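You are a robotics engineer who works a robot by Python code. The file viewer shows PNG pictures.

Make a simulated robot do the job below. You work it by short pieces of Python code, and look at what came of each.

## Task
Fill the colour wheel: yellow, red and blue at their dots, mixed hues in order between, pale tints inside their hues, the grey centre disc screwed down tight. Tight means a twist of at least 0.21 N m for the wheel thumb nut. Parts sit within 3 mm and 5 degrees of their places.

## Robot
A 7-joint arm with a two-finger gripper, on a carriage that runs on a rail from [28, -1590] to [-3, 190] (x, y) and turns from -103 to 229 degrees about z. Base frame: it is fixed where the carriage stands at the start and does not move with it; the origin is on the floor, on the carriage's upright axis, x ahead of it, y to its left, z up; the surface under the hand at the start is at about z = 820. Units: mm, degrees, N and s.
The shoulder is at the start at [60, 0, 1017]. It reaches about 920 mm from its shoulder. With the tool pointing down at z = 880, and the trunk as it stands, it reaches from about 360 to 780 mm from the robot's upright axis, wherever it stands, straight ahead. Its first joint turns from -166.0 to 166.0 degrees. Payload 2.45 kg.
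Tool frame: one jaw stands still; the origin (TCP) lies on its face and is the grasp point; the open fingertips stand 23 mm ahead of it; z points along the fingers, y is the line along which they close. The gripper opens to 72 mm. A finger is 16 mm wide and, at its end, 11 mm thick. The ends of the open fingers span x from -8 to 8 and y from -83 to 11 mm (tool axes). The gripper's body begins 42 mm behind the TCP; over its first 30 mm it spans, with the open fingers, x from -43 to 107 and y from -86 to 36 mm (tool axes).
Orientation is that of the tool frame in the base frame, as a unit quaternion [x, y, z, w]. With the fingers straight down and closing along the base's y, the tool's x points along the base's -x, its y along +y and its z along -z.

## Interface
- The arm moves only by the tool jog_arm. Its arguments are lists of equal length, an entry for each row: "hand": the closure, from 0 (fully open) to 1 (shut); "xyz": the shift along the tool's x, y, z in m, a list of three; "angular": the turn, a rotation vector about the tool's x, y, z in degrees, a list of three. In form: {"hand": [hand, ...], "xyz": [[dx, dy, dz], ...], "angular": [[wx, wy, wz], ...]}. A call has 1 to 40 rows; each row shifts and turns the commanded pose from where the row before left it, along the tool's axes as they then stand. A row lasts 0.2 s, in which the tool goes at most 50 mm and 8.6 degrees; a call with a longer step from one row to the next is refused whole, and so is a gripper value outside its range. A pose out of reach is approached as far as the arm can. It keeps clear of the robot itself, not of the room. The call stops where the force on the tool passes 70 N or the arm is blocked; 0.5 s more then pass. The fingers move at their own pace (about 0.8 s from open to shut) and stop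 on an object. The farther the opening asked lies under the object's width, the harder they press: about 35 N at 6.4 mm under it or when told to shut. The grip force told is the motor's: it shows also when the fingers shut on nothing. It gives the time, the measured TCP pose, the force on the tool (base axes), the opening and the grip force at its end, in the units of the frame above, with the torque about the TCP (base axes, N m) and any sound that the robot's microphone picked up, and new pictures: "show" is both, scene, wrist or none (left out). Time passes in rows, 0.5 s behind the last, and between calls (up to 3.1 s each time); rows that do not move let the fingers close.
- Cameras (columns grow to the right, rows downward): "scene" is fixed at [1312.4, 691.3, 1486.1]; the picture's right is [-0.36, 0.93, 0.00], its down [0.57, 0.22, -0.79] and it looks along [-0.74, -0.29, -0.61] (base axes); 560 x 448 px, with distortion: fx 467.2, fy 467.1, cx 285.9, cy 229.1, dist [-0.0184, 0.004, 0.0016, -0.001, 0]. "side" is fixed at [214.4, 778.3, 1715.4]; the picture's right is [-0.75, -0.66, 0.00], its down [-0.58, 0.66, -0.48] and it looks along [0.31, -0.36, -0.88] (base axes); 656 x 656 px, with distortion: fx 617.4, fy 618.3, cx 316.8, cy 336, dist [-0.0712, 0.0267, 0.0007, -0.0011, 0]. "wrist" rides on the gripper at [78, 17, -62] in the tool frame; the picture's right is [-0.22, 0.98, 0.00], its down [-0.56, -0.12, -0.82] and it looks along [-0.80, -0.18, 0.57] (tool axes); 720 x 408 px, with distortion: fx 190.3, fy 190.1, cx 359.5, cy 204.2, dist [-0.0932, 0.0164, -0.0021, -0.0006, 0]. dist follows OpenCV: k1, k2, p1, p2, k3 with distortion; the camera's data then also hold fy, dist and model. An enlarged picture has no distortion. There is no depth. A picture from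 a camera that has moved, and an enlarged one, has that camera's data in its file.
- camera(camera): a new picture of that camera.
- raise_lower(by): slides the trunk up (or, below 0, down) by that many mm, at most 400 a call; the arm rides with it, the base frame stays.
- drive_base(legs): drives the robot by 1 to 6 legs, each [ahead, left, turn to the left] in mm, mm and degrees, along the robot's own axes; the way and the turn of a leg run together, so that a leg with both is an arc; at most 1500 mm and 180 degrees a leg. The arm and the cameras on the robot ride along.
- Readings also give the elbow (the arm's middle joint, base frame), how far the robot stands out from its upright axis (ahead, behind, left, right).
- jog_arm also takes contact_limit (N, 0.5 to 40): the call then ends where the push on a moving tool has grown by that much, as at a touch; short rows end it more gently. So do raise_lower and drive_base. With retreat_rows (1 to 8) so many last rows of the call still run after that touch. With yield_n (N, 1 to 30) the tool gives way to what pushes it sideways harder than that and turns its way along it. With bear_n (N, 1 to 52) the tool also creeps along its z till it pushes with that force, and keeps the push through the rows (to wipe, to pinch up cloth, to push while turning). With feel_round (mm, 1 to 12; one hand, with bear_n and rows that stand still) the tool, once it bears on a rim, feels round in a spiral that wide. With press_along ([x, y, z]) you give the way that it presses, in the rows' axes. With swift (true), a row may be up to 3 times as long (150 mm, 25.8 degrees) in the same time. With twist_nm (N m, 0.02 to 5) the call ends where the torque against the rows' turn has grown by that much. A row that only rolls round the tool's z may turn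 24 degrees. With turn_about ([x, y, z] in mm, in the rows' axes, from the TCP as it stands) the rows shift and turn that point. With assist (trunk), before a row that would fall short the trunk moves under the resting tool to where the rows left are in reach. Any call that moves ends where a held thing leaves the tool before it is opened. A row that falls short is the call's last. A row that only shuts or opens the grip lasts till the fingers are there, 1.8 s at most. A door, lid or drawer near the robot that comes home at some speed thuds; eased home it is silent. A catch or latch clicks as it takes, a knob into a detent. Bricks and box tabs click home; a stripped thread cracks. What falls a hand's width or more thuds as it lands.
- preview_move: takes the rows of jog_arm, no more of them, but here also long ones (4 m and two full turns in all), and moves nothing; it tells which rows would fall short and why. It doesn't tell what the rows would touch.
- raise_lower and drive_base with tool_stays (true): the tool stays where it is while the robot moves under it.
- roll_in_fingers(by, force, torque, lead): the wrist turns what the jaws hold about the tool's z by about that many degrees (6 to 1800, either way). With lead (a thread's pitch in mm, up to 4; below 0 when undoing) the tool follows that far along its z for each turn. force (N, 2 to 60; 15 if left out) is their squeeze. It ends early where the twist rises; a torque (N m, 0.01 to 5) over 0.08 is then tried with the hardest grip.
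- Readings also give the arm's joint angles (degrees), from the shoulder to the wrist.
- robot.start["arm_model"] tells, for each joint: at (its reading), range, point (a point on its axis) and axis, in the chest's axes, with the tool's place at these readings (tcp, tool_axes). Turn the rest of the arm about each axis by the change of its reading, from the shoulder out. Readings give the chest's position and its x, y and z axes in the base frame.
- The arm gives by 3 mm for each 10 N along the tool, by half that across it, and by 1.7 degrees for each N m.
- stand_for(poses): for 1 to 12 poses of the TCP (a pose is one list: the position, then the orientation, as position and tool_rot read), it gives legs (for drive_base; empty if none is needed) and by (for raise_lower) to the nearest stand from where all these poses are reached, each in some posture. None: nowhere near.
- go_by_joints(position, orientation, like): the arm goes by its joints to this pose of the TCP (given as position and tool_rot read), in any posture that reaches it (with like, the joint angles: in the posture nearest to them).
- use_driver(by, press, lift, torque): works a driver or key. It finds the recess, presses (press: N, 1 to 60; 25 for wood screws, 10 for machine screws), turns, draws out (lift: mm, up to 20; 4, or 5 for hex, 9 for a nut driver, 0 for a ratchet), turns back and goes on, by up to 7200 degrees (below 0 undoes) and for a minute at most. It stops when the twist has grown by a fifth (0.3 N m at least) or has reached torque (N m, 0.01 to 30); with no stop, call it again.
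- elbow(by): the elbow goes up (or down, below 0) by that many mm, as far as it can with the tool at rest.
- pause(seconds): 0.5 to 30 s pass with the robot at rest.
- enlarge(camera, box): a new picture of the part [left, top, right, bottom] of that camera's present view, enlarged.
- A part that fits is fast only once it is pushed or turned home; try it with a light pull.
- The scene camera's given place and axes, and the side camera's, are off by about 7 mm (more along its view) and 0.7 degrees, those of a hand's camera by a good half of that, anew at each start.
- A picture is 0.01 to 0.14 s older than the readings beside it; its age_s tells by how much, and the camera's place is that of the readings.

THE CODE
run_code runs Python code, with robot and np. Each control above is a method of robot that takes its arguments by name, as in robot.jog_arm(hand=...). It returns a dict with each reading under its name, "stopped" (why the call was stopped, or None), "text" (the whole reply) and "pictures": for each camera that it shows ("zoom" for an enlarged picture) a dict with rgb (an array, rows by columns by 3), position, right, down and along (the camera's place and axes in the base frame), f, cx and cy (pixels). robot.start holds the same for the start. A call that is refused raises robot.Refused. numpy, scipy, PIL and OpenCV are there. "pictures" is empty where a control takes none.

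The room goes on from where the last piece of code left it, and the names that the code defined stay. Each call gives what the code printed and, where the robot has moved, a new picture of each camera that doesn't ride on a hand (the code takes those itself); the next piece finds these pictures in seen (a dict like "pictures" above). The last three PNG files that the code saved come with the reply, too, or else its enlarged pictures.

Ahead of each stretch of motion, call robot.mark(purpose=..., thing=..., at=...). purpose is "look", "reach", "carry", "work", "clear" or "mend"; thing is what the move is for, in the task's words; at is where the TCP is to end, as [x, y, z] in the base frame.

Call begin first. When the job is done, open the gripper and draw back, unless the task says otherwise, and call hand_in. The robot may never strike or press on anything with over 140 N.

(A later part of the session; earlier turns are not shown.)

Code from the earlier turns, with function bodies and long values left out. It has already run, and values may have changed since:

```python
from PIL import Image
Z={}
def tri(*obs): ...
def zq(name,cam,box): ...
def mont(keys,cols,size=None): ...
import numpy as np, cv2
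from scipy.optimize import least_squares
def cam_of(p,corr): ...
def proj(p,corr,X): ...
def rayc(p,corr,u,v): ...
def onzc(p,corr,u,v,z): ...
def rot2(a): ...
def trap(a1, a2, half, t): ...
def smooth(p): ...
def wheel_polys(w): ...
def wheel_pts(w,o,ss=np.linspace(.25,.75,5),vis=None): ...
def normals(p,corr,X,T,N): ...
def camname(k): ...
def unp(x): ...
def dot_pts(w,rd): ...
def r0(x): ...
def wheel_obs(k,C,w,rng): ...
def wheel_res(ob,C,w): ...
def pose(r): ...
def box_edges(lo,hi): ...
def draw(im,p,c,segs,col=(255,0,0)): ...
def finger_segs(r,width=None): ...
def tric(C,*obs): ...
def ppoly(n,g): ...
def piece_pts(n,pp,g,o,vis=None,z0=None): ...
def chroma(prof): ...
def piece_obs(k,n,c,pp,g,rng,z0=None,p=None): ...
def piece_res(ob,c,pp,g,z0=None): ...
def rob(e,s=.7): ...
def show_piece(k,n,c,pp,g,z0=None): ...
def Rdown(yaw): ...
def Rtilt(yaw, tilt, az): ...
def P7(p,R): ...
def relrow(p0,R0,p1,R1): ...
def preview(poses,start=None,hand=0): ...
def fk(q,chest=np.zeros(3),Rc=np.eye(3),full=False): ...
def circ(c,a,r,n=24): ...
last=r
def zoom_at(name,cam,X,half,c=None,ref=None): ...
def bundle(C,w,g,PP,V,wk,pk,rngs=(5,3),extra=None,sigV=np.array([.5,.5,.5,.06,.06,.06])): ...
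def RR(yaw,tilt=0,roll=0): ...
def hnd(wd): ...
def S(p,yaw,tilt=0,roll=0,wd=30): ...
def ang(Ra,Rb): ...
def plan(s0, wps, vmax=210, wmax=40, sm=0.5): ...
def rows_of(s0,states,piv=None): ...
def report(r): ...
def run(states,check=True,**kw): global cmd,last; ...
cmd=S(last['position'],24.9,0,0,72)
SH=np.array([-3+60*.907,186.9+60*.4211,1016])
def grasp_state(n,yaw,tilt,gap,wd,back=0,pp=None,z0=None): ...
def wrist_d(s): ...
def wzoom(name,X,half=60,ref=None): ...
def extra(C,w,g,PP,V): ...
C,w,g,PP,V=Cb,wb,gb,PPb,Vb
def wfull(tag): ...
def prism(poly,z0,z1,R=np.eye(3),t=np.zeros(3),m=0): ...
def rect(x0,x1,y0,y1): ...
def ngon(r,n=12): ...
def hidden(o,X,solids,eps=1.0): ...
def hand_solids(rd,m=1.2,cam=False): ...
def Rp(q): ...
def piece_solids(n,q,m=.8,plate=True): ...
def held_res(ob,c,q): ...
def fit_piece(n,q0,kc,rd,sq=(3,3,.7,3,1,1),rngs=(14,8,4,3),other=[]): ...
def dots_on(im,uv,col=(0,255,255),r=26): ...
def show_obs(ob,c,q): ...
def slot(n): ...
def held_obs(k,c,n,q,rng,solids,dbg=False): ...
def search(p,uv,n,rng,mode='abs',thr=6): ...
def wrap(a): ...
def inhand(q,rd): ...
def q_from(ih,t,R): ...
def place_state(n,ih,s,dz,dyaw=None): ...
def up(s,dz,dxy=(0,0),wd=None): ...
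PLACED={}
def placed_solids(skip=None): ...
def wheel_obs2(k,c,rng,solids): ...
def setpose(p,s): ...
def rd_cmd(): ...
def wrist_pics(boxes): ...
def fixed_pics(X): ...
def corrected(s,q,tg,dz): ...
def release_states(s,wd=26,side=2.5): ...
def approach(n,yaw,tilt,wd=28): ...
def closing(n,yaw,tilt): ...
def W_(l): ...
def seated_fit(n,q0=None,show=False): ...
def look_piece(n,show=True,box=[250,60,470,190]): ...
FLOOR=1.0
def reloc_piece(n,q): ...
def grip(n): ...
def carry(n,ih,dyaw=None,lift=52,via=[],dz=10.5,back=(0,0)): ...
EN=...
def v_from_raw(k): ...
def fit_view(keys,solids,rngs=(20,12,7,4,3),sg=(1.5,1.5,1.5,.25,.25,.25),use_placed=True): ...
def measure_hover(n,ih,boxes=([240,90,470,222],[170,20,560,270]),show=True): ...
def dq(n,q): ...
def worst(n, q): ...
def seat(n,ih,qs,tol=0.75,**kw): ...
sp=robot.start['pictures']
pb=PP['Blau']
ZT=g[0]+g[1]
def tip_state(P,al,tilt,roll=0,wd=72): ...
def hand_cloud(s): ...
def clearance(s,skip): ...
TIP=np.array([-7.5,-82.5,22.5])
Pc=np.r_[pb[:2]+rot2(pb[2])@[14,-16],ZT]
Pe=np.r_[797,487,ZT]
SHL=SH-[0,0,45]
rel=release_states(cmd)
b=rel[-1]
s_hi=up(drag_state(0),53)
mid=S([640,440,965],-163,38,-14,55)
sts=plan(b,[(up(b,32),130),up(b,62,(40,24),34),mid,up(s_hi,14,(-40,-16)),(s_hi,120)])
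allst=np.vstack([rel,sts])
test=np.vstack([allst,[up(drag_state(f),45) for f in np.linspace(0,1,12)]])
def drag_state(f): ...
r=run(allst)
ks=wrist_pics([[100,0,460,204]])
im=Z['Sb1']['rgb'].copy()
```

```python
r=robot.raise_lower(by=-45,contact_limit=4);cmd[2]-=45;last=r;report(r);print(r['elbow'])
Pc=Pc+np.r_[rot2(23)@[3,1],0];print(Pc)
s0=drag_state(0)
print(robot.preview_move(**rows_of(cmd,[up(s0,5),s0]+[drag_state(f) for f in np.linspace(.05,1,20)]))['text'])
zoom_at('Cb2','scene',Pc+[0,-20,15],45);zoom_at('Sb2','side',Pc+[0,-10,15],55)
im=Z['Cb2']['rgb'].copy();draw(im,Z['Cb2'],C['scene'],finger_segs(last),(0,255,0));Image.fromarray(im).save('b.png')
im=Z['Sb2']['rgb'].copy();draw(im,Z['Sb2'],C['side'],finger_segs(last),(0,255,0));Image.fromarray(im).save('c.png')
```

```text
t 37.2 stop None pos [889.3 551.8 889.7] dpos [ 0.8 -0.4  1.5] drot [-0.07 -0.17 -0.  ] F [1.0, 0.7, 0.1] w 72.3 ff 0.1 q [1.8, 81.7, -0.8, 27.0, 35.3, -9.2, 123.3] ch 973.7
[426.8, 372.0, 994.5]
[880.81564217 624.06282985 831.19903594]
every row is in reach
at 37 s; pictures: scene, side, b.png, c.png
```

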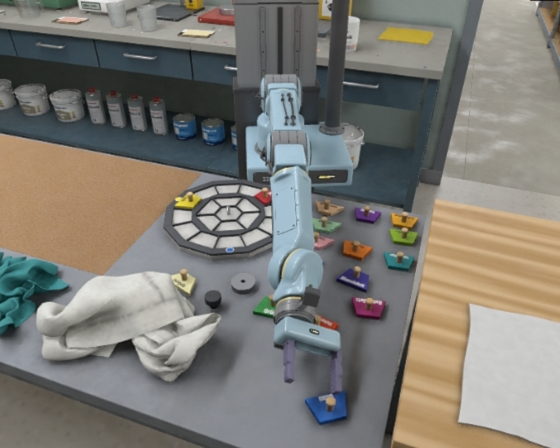

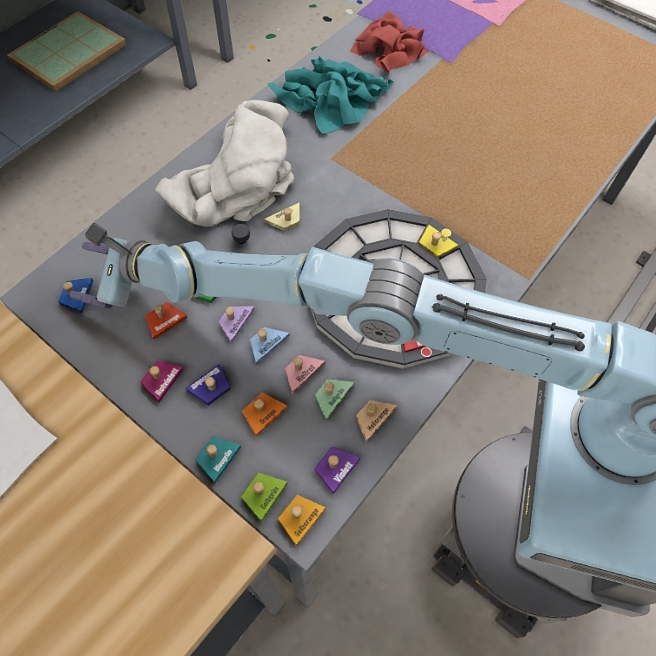

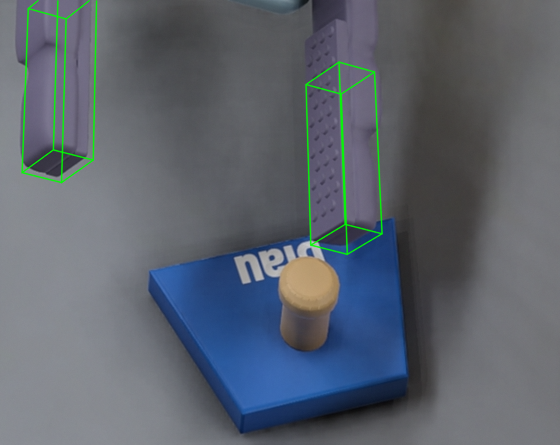

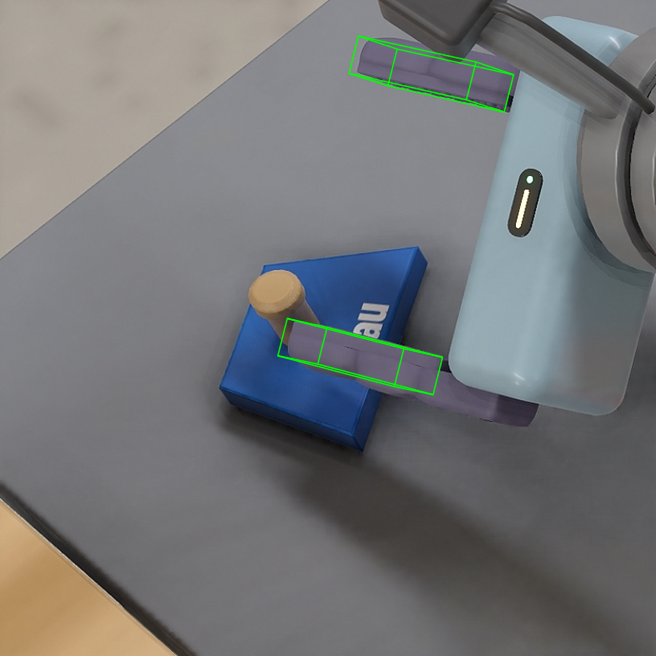

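```python
sts=[up(s0,d) for d in (6,4,2,0.5,-1,-2.5,-4,-5.5)]
r=run(sts,check=False,contact_limit=3)
t,R=pose(r);print('tip',(t+R@TIP).round(1),r['torque'])
def blau_fit(q0,show=True,tag='b'):
    kc=fixed_pics(np.r_[q0[:2],835]);q,obs,info,sd=fit_piece('Blau',q0,kc,last,sq=(10,10,.7,15,1.5,1.5),rngs=(25,14,8,4,3));print('Blau',q.round(1).tolist(),info)
    Image.fromarray(np.hstack([show_obs(*obs[0],q),show_obs(*obs[1],q)[105:550]])).save('b.png');return q
qb=blau_fit(np.r_[pb[:2],g[0],pb[2],0,0])
```

```text
t 39.5 stop stopped in row 8: the force on the tool changed by as much as was asked; the commanded pose now lies on the row's line, as far along as the tool got pos [890.7 554.5 879.4] dpos [-0.2  0.2  4.7] drot [ 0.17 -0.08 -0.13] F [0.6, 0.9, 1.5] w 71.5 ff 0.1 q [0.9, 84.4, -5.6, 22.6, 40.7, -6.9, 121.6] ch 973.7
    ["joints allow a turn about the tool's z of: [170.0, -360.0]", "stopped in row 8: the force on the tool changed by as much as was asked; the commanded pose now lies on the row's line, as far along as the tool got"]
tip [880.9 624.4 830.5] [0.06, 0.03, -0.03]
Blau [898.7, 617.0, 821.6, -145.7, 0.1, 0.1] [('C27_f', 111, 0.19), ('S27_f', 100, 0.18)]
at 39 s; pictures: scene, side, b.png
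```

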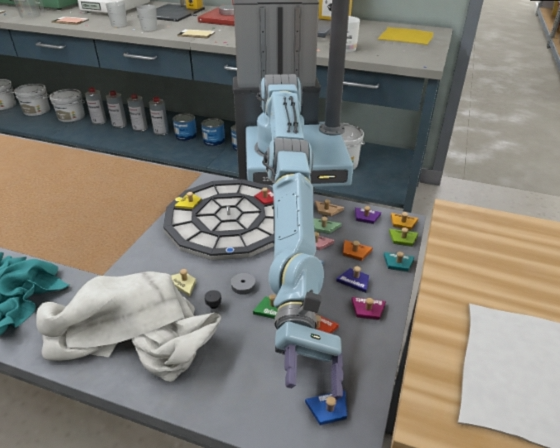

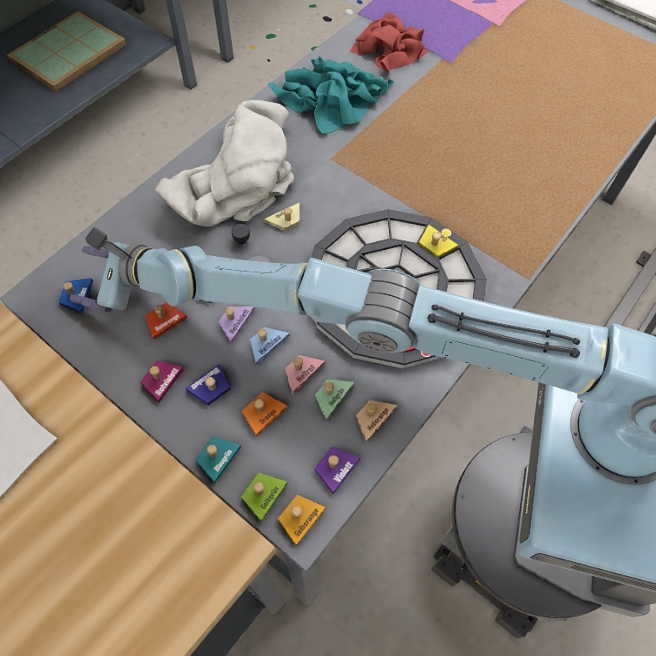

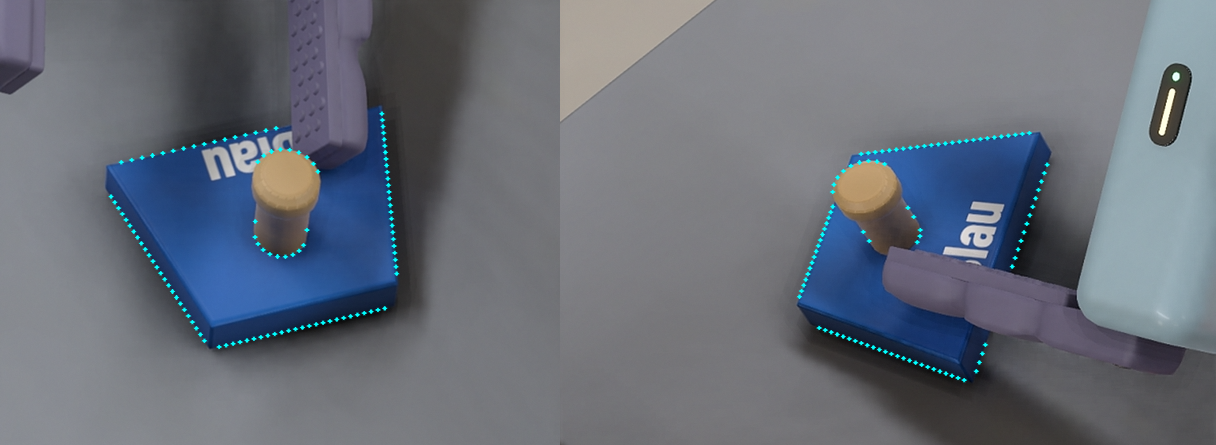

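```python
cmd=drag_state(0)
robot.mark(purpose='work',thing='blue piece',at=drag_state(1)[:3].round().tolist())
def drag(f0,f1,n,ease=True):
    u=np.linspace(0,1,n+1)[1:];u=(1-np.cos(np.pi*u))/2 if ease else u
    sts=[drag_state(f0)]+[drag_state(f0+(f1-f0)*x) for x in u]
    Rm=RR(*drag_state((f0+f1)/2)[3:6]);R0=RR(*drag_state(f0)[3:6])
    r=run(sts,check=False,bear_n=4,press_along=(Rm.T@[0,0,-1]).tolist())
    t,R=pose(r);print('tip',(t+R@(TIP+[0,72-r['width'],0])).round(1),'aim',(Pc+(Pe-Pc)*f1).round(1));return r
r=drag(0,.15,6)
qb=blau_fit(np.r_[pb[:2]+(Pe-Pc)[:2]*.15,g[0],pb[2],0,0])
```

```text
t 41.2 stop None pos [884.2 537.5 881.5] dpos [-1.2  1.1 -0.4] drot [ 0.83 -0.28 -0.28] F [-0.1, 1.5, 5.3] w 71.5 ff 0.1 q [-0.5, 79.6, -15.8, 29.8, 45.9, 2.8, 121.2] ch 973.7
    ["joints allow a turn about the tool's z of: [80.0, -360.0]"]
tip [867.8 605.  831.9] aim [868.2 603.5 831.2]
Blau [886.7, 597.5, 821.6, -145.6, 0.0, 0.1] [('C28_f', 104, 0.32), ('S28_f', 92, 0.37)]
at 41 s; pictures: scene, side, b.png
```

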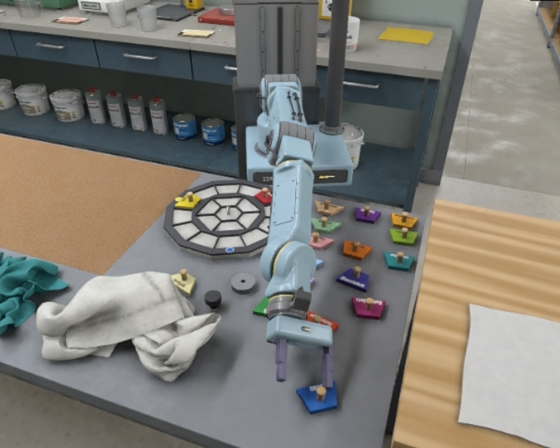

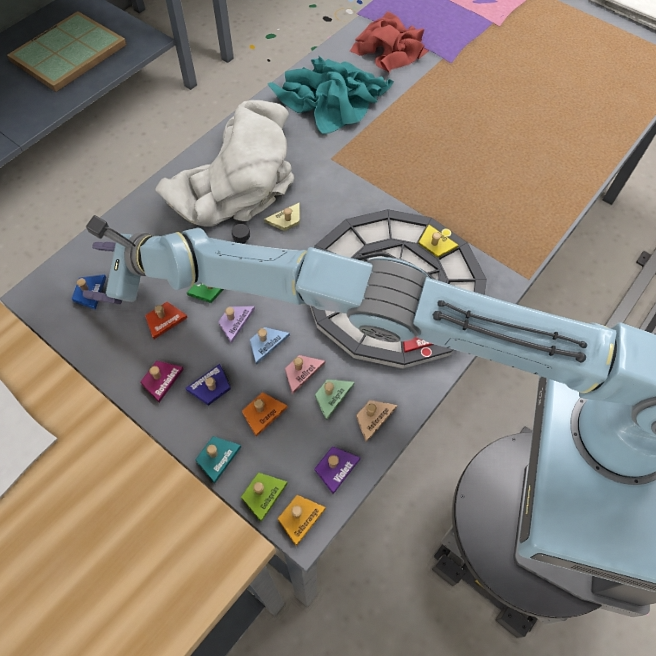

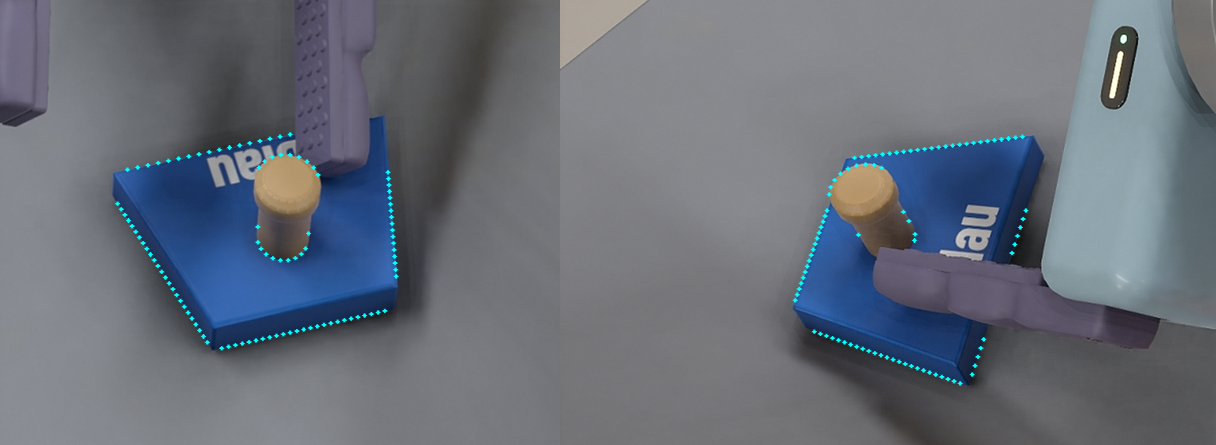

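```python
print(robot.preview_move(**rows_of(cmd,[drag_state(f) for f in np.linspace(.2,1,17)]))['text'])
r=drag(.15,.55,9)
qb=blau_fit(np.r_[pb[:2]+(Pe-Pc)[:2]*.55,g[0],pb[2],0,0])
off=qb[:2]-pb[:2]-(Pe-Pc)[:2]*.55;print(off)
if np.linalg.norm(off)<5 and not r['stopped']:
    r=drag(.55,1,9)
    qb=blau_fit(np.r_[pb[:2]+(Pe-Pc)[:2]+off,g[0],qb[3],0,0])
```

```text
every row is in reach
t 43.6 stop None pos [866.  486.8 881.9] dpos [-0.  -0.1  0. ] drot [0.4  0.26 0.03] F [-0.5, 0.4, 4.4] w 71.5 ff 0.0 q [-1.2, 73.4, -26.7, 37.7, 39.8, 25.5, 121.5] ch 973.7
    ["joints allow a turn about the tool's z of: [60.0, -340.0]"]
tip [834.7 548.6 832. ] aim [834.7 548.7 831.2]
Blau [852.5, 541.6, 821.5, -145.4, 0.2, 0.0] [('C29_f', 111, 0.15), ('S29_f', 77, 0.11)]
[-0.42327598  0.38680428]
t 46.0 stop None pos [838.4 429.7 877.9] dpos [-0.8  0.4 -0.8] drot [ 0.62  0.1  -0.24] F [-0.7, 1.4, 4.0] w 71.5 ff 0.1 q [0.6, 68.4, -28.1, 45.3, 33.8, 39.4, 115.9] ch 973.7
    ["joints allow a turn about the tool's z of: [70.0, -330.0]"]
tip [796.6 487.7 831.2] aim [797.  487.  831.2]
Blau [815.5, 480.6, 821.7, -145.3, 0.3, 0.0] [('C30_f', 109, 0.16), ('S30_f', 77, 0.12)]
at 46 s; pictures: scene, side, b.png
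```

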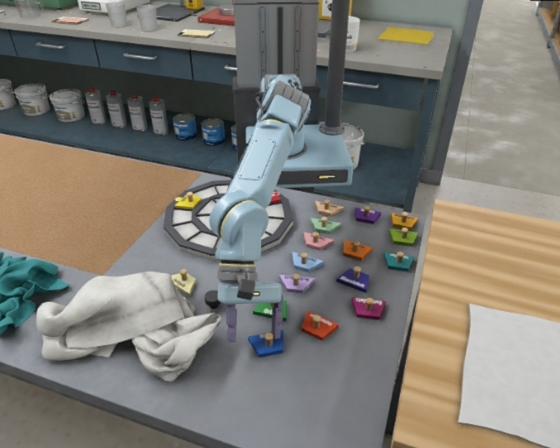

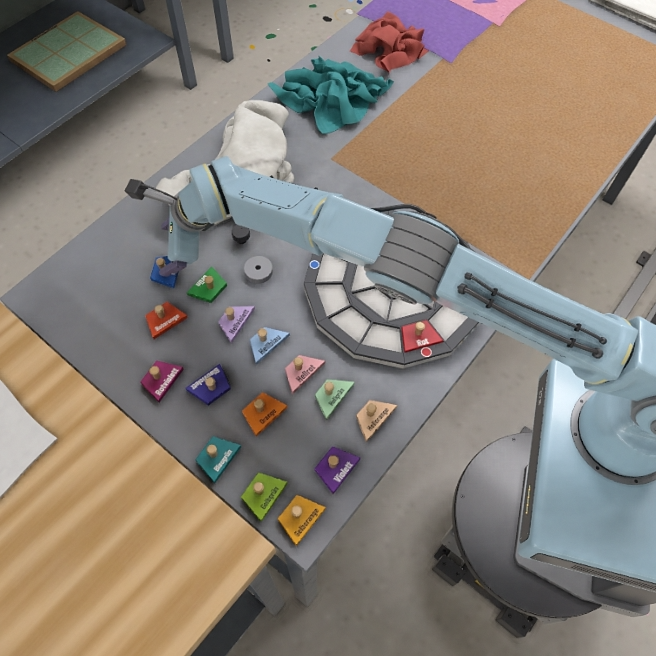

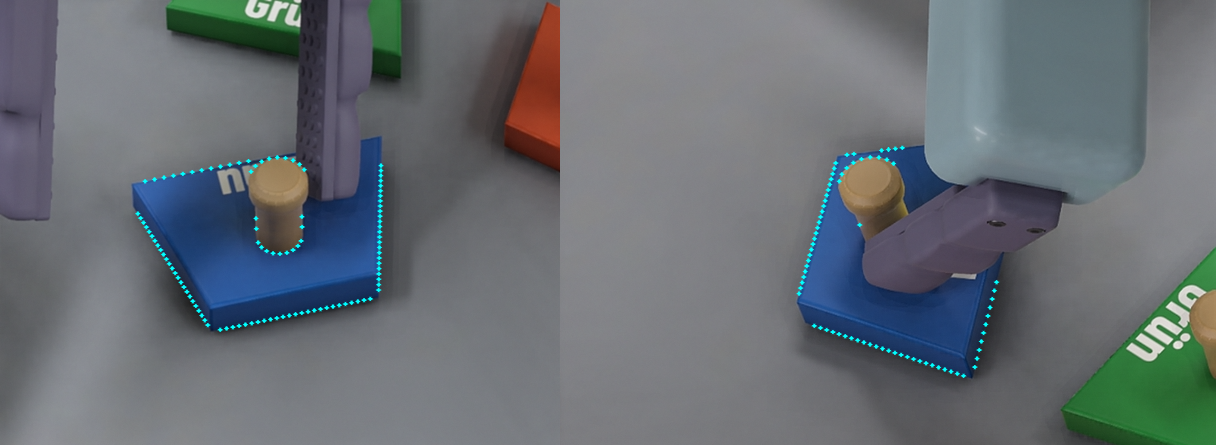

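```python
PP['Blau']=np.r_[qb[:2],qb[3]]
yawB=-160;tlB=29
print(wrist_d(grasp_state('Blau',yawB,tlB,1,28)))
robot.mark(purpose='reach',thing='blue piece',at=grasp_state('Blau',yawB,tlB,.3,9)[:3].round().tolist())
r=robot.raise_lower(by=40);cmd[2]+=40;last=r;report(r)
sts=plan(cmd,[grasp_state('Blau',yawB,tlB,5,30,back=34),(grasp_state('Blau',yawB,tlB,4,28,back=22),90)],sm=0.4)
for s in sts: 
    R=RR(*s[3:6]);print((s[:3]+R@[0,0,23]).round(),(s[:3]+R@[0,-s[6],23]).round())
r=run(sts)
q=look_piece('Blau')
```

```text
717.1525414620135
t 47.2 stop None pos [838.6 428.6 916.2] dpos [-0.6 -0.7 -2.5] drot [ 0.19 -0.2  -0.15] F [0.1, 0.3, 0.1] w 72.0 ff 0.3 q [0.6, 68.4, -28.1, 45.4, 33.4, 39.2, 115.8] ch 1012.5
[850. 436. 899.] [807. 486. 879.]
[843. 441. 893.] [807. 490. 879.]
[833. 449. 886.] [806. 492. 878.]
[823. 456. 878.] [804. 494. 875.]
[815. 463. 870.] [803. 494. 869.]
[814. 467. 862.] [804. 494. 862.]
[815. 468. 859.] [806. 495. 859.]
t 49.5 stop None pos [804.3 464.7 877. ] dpos [-0.6  0.2 -1.7] drot [ 0.09 -0.16  0.  ] F [-0.2, 0.4, 0.3] w 27.9 ff 0.2 q [-4.7, 72.3, -36.5, 43.8, 34.2, 51.5, 144.3] ch 1012.4
    ["joints allow a turn about the tool's z of: [30.0, -350.0]"]
look Blau [-1.16, 0.84, 1.54, -0.18, 0.06, 0.01] [('W31_a', 79, 0.15)]
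at 49 s; pictures: scene, side, c.png
```

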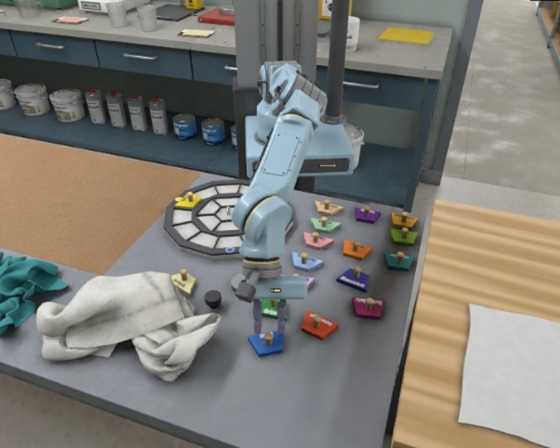

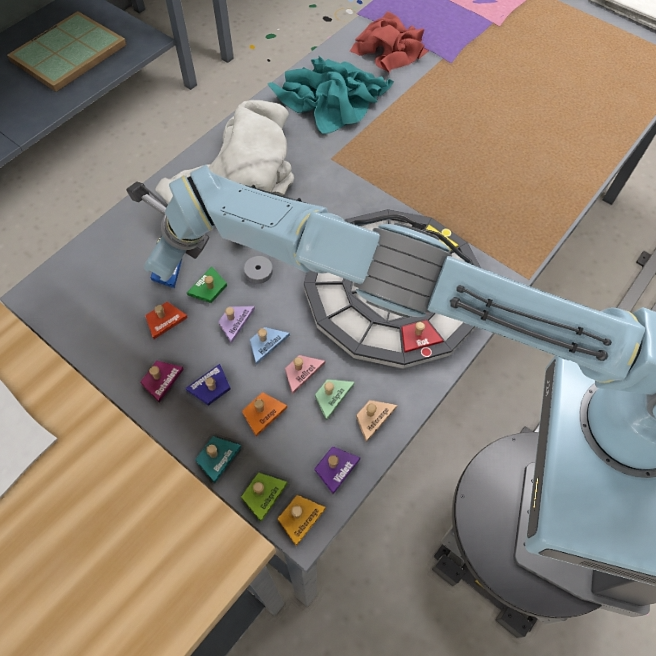

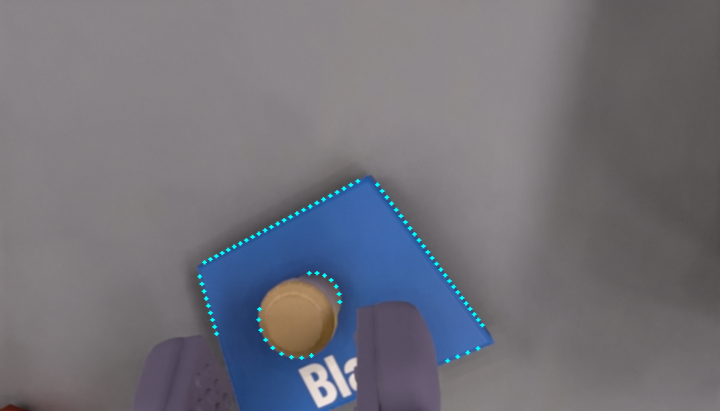

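```python
cmd[2]-=1.3
def grip(n,q=None):
    yaw,tilt=cmd[3],cmd[4];wd=cmd[6];old=PP[n].copy()
    if q is not None: PP[n]=np.r_[old[:2]+.5*(q[:2]-old[:2]),old[2]]
    sts=plan(cmd,[(grasp_state(n,yaw,tilt,3,wd,back=7),70),(grasp_state(n,yaw,tilt,2,wd),60)],sm=0.2)
    r=run(np.vstack([sts,closing(n,yaw,tilt)]))
    assert r is not None and not r['stopped'] and 11<r['width']<15.5,'grip'
    q=look_piece(n,box=[240,80,470,212]);return inhand(q,rd_cmd())
IH=grip('Blau',q);print(IH[0].round(2))
carry('Blau',IH,dyaw=172,back=(-10,-5))
BOXT=([240,80,470,212],[150,30,560,290])
qs=measure_hover('Blau',IH,boxes=BOXT)
```

```text
t 51.0 stop None pos [812.4 471.7 859. ] dpos [-0.6 -0.4 -0.4] drot [ 0.07 -0.05  0.01] F [-0.3, -0.1, -0.6] w 13.6 ff 21.4 q [-3.8, 76.1, -37.4, 37.7, 33.4, 53.2, 146.9] ch 1012.4
    ["joints allow a turn about the tool's z of: [30.0, -350.0]"]
look Blau [-0.14, -0.88, -0.23, -0.12, -0.1, 0.13] [('W32_a', 62, 0.29)]
[-14.52  -6.92  35.31]
t 56.8 stop None pos [586.3 298.1 883.7] dpos [ 0.2 -1.2  0.7] drot [0.31 0.17 0.2 ] F [0.4, -0.2, -0.3] w 13.6 ff 21.3 q [19.5, 55.1, 7.7, 73.8, -36.3, 97.1, -28.0] ch 1012.4
    ["joints allow a turn about the tool's z of: [290.0, -160.0]"]
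view: tool-cmd [-0.37 -2.44  0.52] [0.2  0.31 0.26] (308, 0.15)
  wrist [-0.82, -1.89, 11.44, 0.22, 0.62, 0.1] [0.05 0.06 0.15] [(62, 0.24), (66, 0.48)]
  fixed [-0.89, -2.08, 12.02, 0.05, 0.39, 0.75] [0.06 0.06 0.14] [(61, 0.15), (63, 0.16)]
  all [-0.88, -2.0, 11.88, 0.14, 0.64, 0.33] [0.04 0.05 0.11] [(61, 0.63), (65, 0.39), (61, 0.19), (63, 0.39)]
at 57 s; pictures: scene, side, c.png, a.png
```

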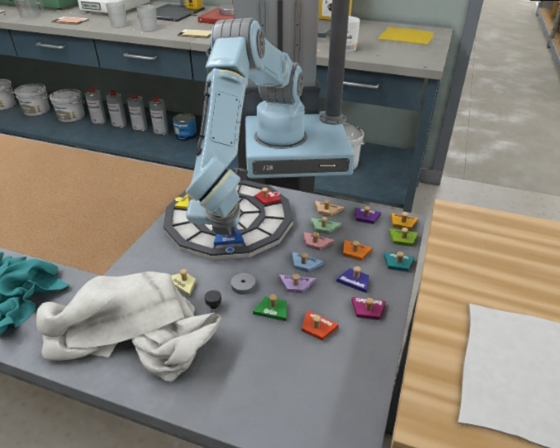

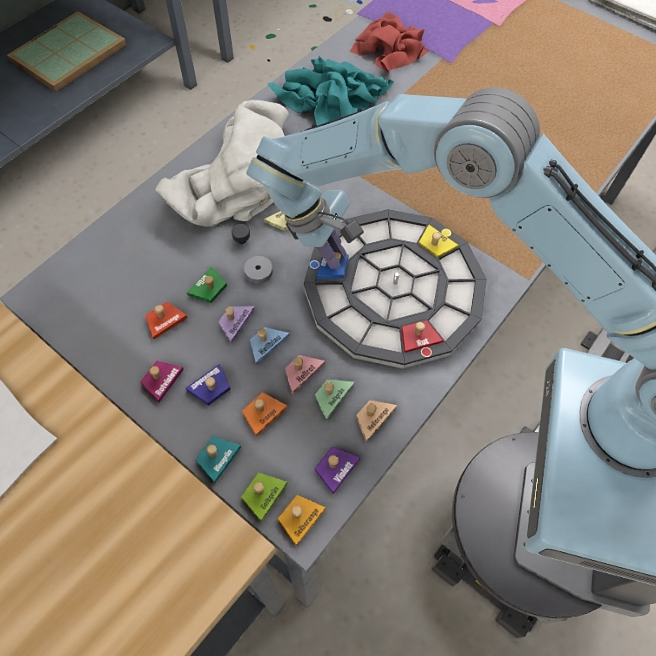

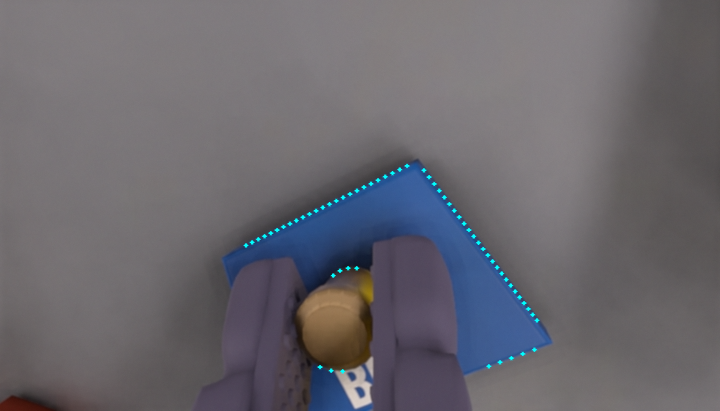

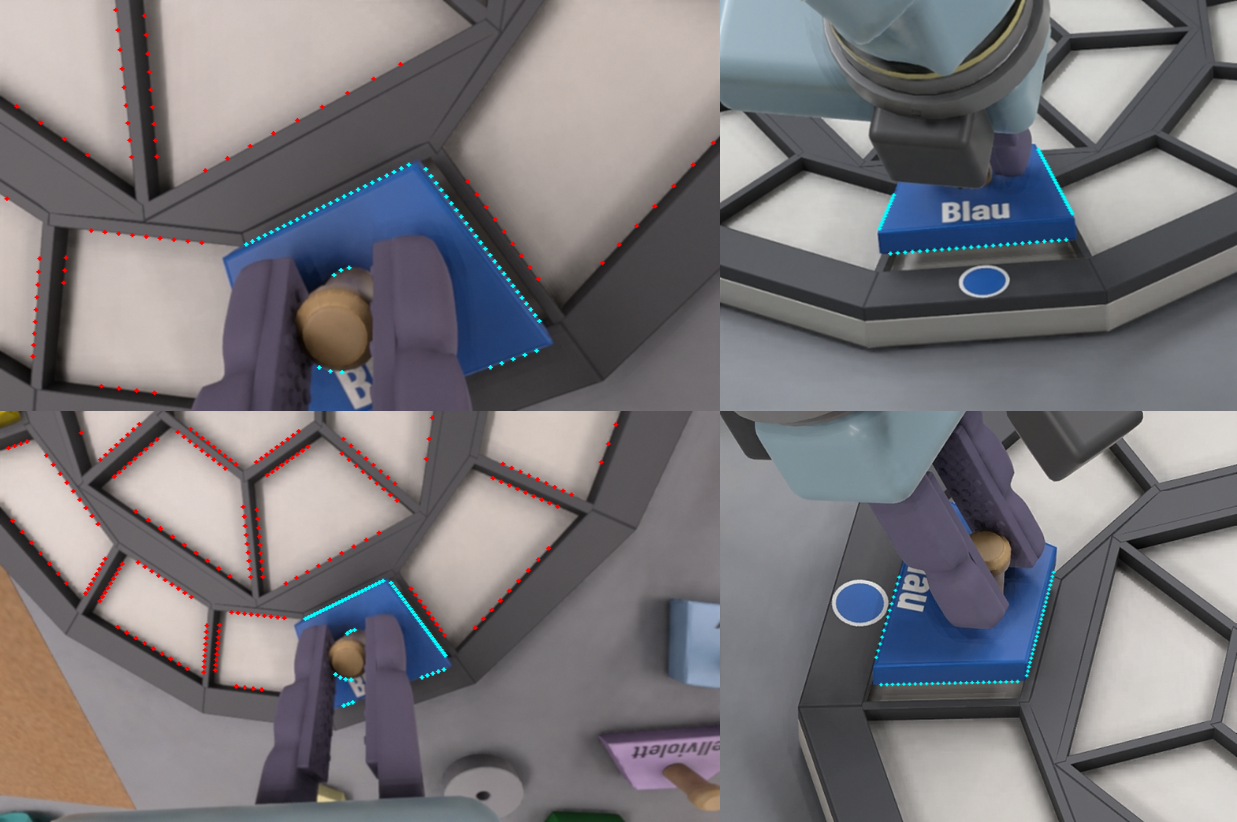

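```python
r,d=seat('Blau',IH,qs,boxes=BOXT)
zq('S_tb','side',[200,490,320,610]);zq('C_tb','scene',[390,180,490,260])
Image.fromarray(np.hstack([Z['C_tb']['rgb'],Z['S_tb']['rgb'][105:550]])).save('c.png')
```

```text
t 57.3 stop None pos [586.7 299.8 877.2] dpos [-0.3 -1.5 -1.1] drot [0.27 0.28 0.22] F [-0.7, 0.5, -0.8] w 13.6 ff 21.6 q [19.3, 55.7, 7.7, 73.6, -36.1, 96.6, -27.6] ch 1012.4
    ["joints allow a turn about the tool's z of: [290.0, -160.0]"]
view: tool-cmd [-0.9  -2.45 -0.06] [0.18 0.37 0.36] (300, 0.16)
  wrist [-0.49, 0.06, 6.2, 0.17, 0.6, 0.14] [0.05 0.06 0.16] [(62, 0.26), (66, 0.52)]
  fixed [-0.52, -0.11, 6.7, 0.04, 0.19, 0.02] [0.06 0.07 0.15] [(60, 0.15), (63, 0.19)]
  all [-0.53, -0.04, 6.66, 0.14, 0.35, -0.09] [0.04 0.04 0.1 ] [(62, 0.54), (66, 0.39), (61, 0.23), (63, 0.2)]
overhang before last correction 0.55
t 58.7 stop None pos [587.  299.6 873.2] dpos [-0.5 -1.7  0.7] drot [0.06 0.36 0.06] F [0.5, 0.4, 0.0] w 13.6 ff 21.1 q [19.3, 56.2, 7.6, 73.5, -35.7, 96.0, -27.0] ch 1012.4
    ["joints allow a turn about the tool's z of: [290.0, -160.0]"]
in pocket (hand): [0.41, 0.29, 0.15, 0.16, 0.23, 0.15] tool-cmd [-0.88 -1.82  0.19] (280, 0.18)
at 59 s; pictures: scene, side, a.png, b.png, c.png
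```

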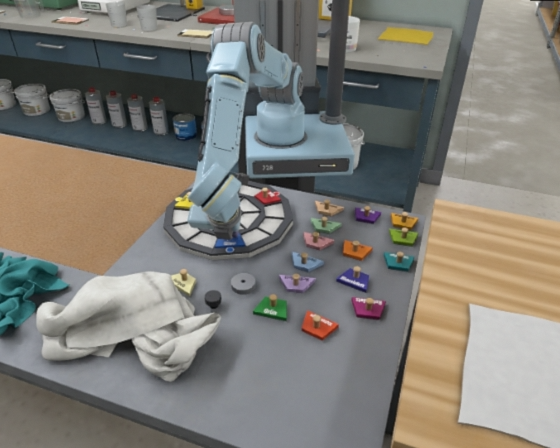

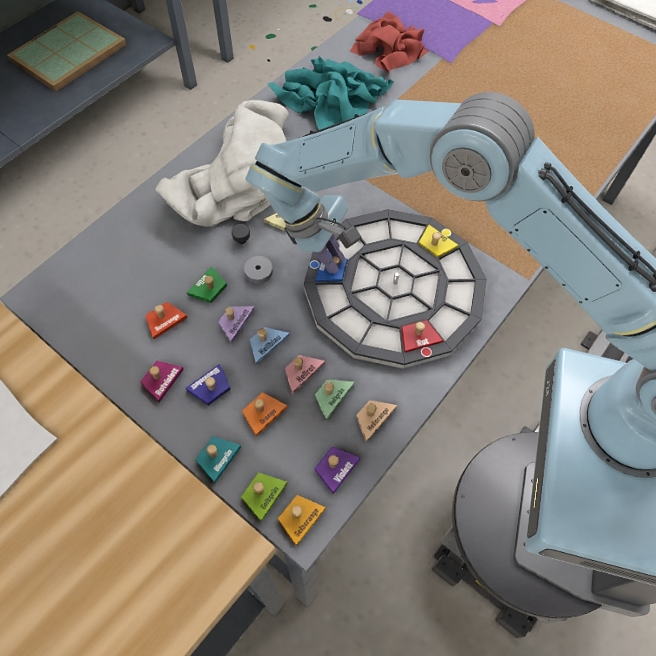

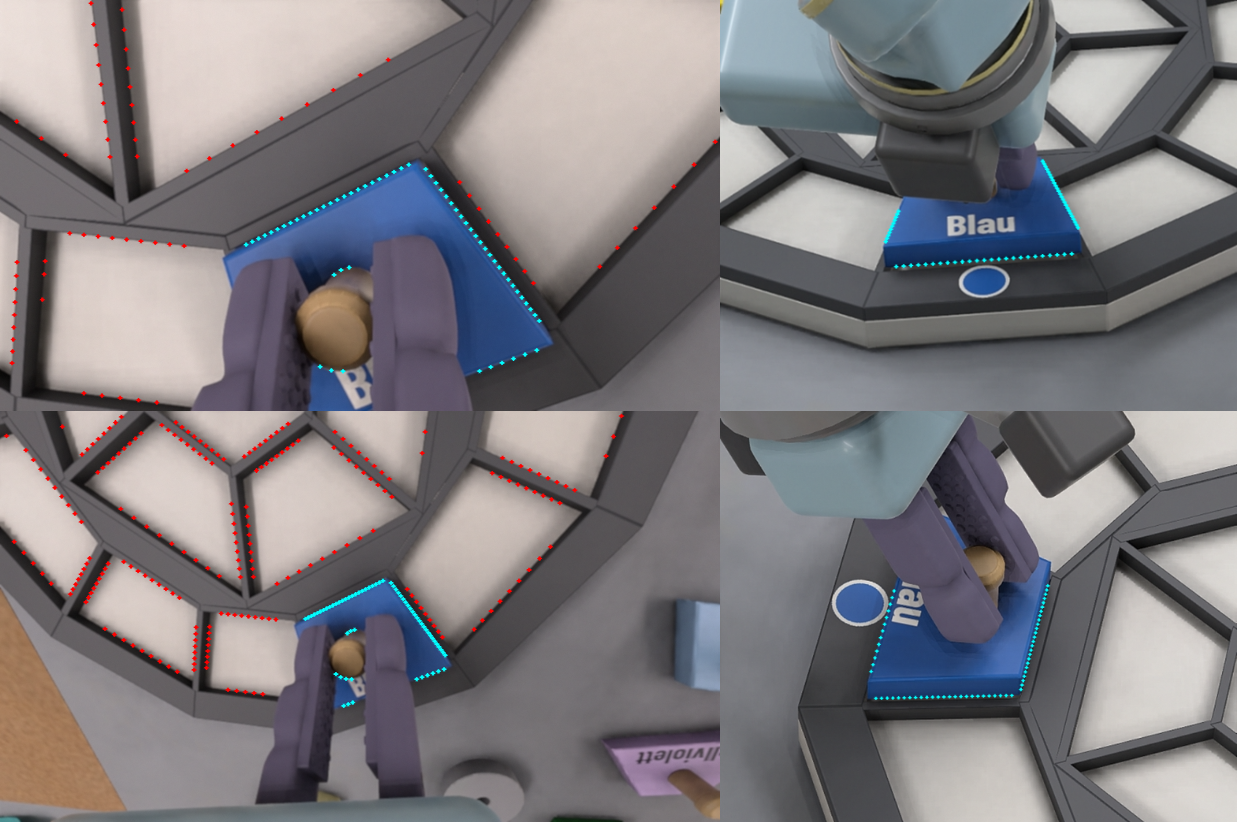

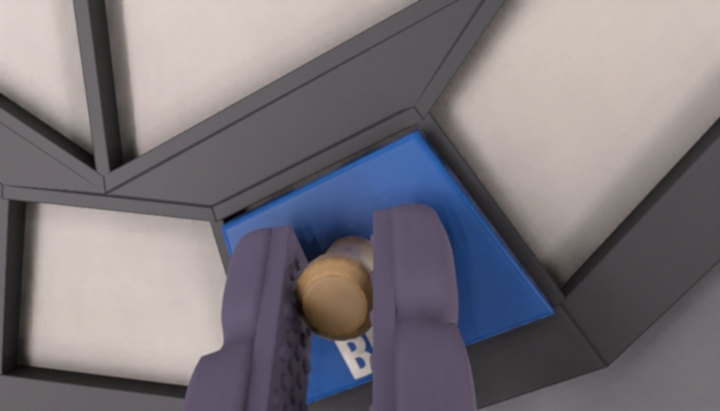

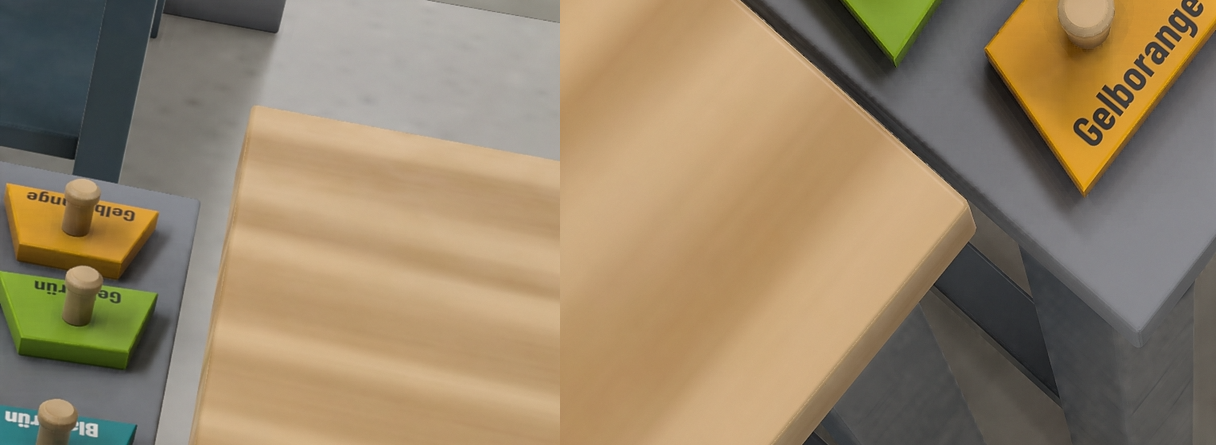

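```python
print('wood table corner',tric(C,('C_tb',255,106),('S_tb',405,308)))
tz=tric(C,('C_tb',255,106),('S_tb',405,308))[0][2];print([onzc(Z['S0'],C['side'],u,v,tz).round() for u,v in [(0,303),(140,428),(272,546)]])
BOXV=([240,90,470,222],[170,20,560,270])
def leave_states(s):
    rel=release_states(s,26,3.3);b=rel[-1];R=RR(*b[3:6]);b2=b.copy();b2[:3]-=R[:,2]*36;b2[2]+=2
    return rel,b,b2
def go_next(prev,n,yaw,tilt=0,high=False):
    rel,b,b2=leave_states(cmd)
    pre=grasp_state(n,yaw,tilt,4,28,back=19);top=grasp_state(n,yaw,tilt,4,28,back=52)
    d=top[:2]-b2[:2];u=d/np.linalg.norm(d);m=up(b2,12,u*35,28);m[3:5]+=(top[3:5]-b2[3:5])*.1
    sts=plan(b,[(b2,120),m,top,(pre,110)],sm=0.4)
    robot.mark(purpose='clear',thing=EN[prev]+' piece',at=b2[:3].round().tolist())
    robot.mark(purpose='reach',thing=EN[n]+' piece',at=grasp_state(n,yaw,tilt,.3,9)[:3].round().tolist())
    r=run(np.vstack([rel,sts]));assert r is not None and not r['stopped'],'reach'
    PLACED[prev]=slot(prev)+[0,0,FLOOR,0,0,0]
    refresh()
    q=look_piece(n);assert np.linalg.norm(q[:2]-PP[n][:2])<3.5,'piece is off';return q
SURE=set(['Gelb'])
def refresh():
    global _good
    for n in list(PLACED):
        if n in SURE: continue
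        q,cn=seated_fit(n)
        if min(cn)>=25: PLACED[n]=q;SURE.add(n)
def seated_fit(n,q0=None,show=False):
    q0=slot(n)+[0,0,FLOOR,0,0,0] if q0 is None else q0;q=q0.copy();kc=fixed_pics(q0[:3]+[0,0,12]);rd=rd_cmd()
    for rng in (6,4,3):
        obs=[]
        for k,c in kc:
            o=held_obs(k,c,n,q,rng,hand_solids(rd,cam=True)+placed_solids(n));m=o['Xl'][:,2]>1
            obs.append((dict(k=k,Xl=o['Xl'][m],q=o['q'][m],n=o['n'][m]),c))
        f=lambda y:np.concatenate([rob(held_res(o,c,y),.8)*.7 for o,c in obs if len(o['q'])]+[(y-q0)/np.array([1,1,1.,1.5,1.5,1.5])])
        q=least_squares(f,q).x
    d=dq(n,q);print('seated',n,d.round(2).tolist(),[(len(o['q']),round(float(np.median(abs(held_res(o,c,q)))),2) if len(o['q']) else 0) for o,c in obs])
    if show: Image.fromarray(np.hstack([show_obs(*obs[0],q),show_obs(*obs[1],q)[105:550]])).save('b.png')
    return q,[len(o['q']) for o,c in obs]
cmd[:3]+=[-.3,-1.0,0]
q=go_next('Blau','Orange',12)
IH=grip('Orange',q);carry('Orange',IH);qs=measure_hover('Orange',IH,boxes=BOXV)
```

```text
wood table corner (array([341.4, 705.8, 899.6]), 0.7)
[array([918., 717., 900.]), array([592., 709., 900.]), array([344., 706., 900.])]
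t 62.2 stop None pos [506.1 572.7 880.4] dpos [ 1.1 -0.   0.7] drot [0.31 0.38 0.29] F [-0.2, 1.5, -0.4] w 27.7 ff 0.1 q [-7.4, 47.4, 9.5, 87.7, -23.4, 53.5, 18.9] ch 1012.2
    ["joints allow a turn about the tool's z of: [260.0, -210.0]"]
seated Rot [0.05, 0.87, 1.13, -0.03, 0.26, -0.28] [(60, 0.29), (29, 0.12)]
seated Blau [0.13, -0.65, 0.96, 0.16, 0.04, -0.25] [(87, 0.09), (0, 0)]
look Orange [0.28, 1.96, -0.19, -0.3, -0.13, -0.11] [('W40_a', 94, 0.09)]
t 64.2 stop None pos [505.3 569.7 859.2] dpos [-0.6 -0.4 -1.5] drot [ 0.01 -0.11  0.17] F [-0.1, 0.0, 0.3] w 13.8 ff 20.3 q [-7.7, 48.8, 8.9, 88.7, -23.1, 50.3, 20.3] ch 1012.2
    ["joints allow a turn about the tool's z of: [260.0, -220.0]"]
look Orange [1.02, 1.4, 0.86, -0.32, 0.04, -0.01] [('W41_a', 74, 0.1)]
t 67.6 stop None pos [388.1 199.1 882. ] dpos [ 0.4  1.  -1.2] drot [ 0.13  0.3  -0.04] F [0.4, -0.3, 0.0] w 13.8 ff 20.8 q [39.4, 26.1, 14.6, 137.9, -25.6, 21.0, -30.6] ch 1012.3
    ["joints allow a turn about the tool's z of: [360.0, -180.0]"]
view: tool-cmd [ 0.7   0.03 -1.11] [0.3  0.23 0.09] (462, 0.33)
  wrist [0.67, 0.37, 9.24, 0.32, 0.79, 0.2] [0.08 0.06 0.22] [(74, 0.08), (73, 0.23)]
  fixed [0.59, 0.25, 9.41, 0.38, 0.39, 0.15] [0.06 0.09 0.16] [(95, 0.23), (70, 0.29)]
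  all [0.59, 0.33, 9.35, 0.32, 0.79, 0.19] [0.04 0.04 0.1 ] [(73, 0.2), (72, 0.23), (95, 0.21), (70, 0.28)]
at 68 s; pictures: scene, side, c.png, a.png
```

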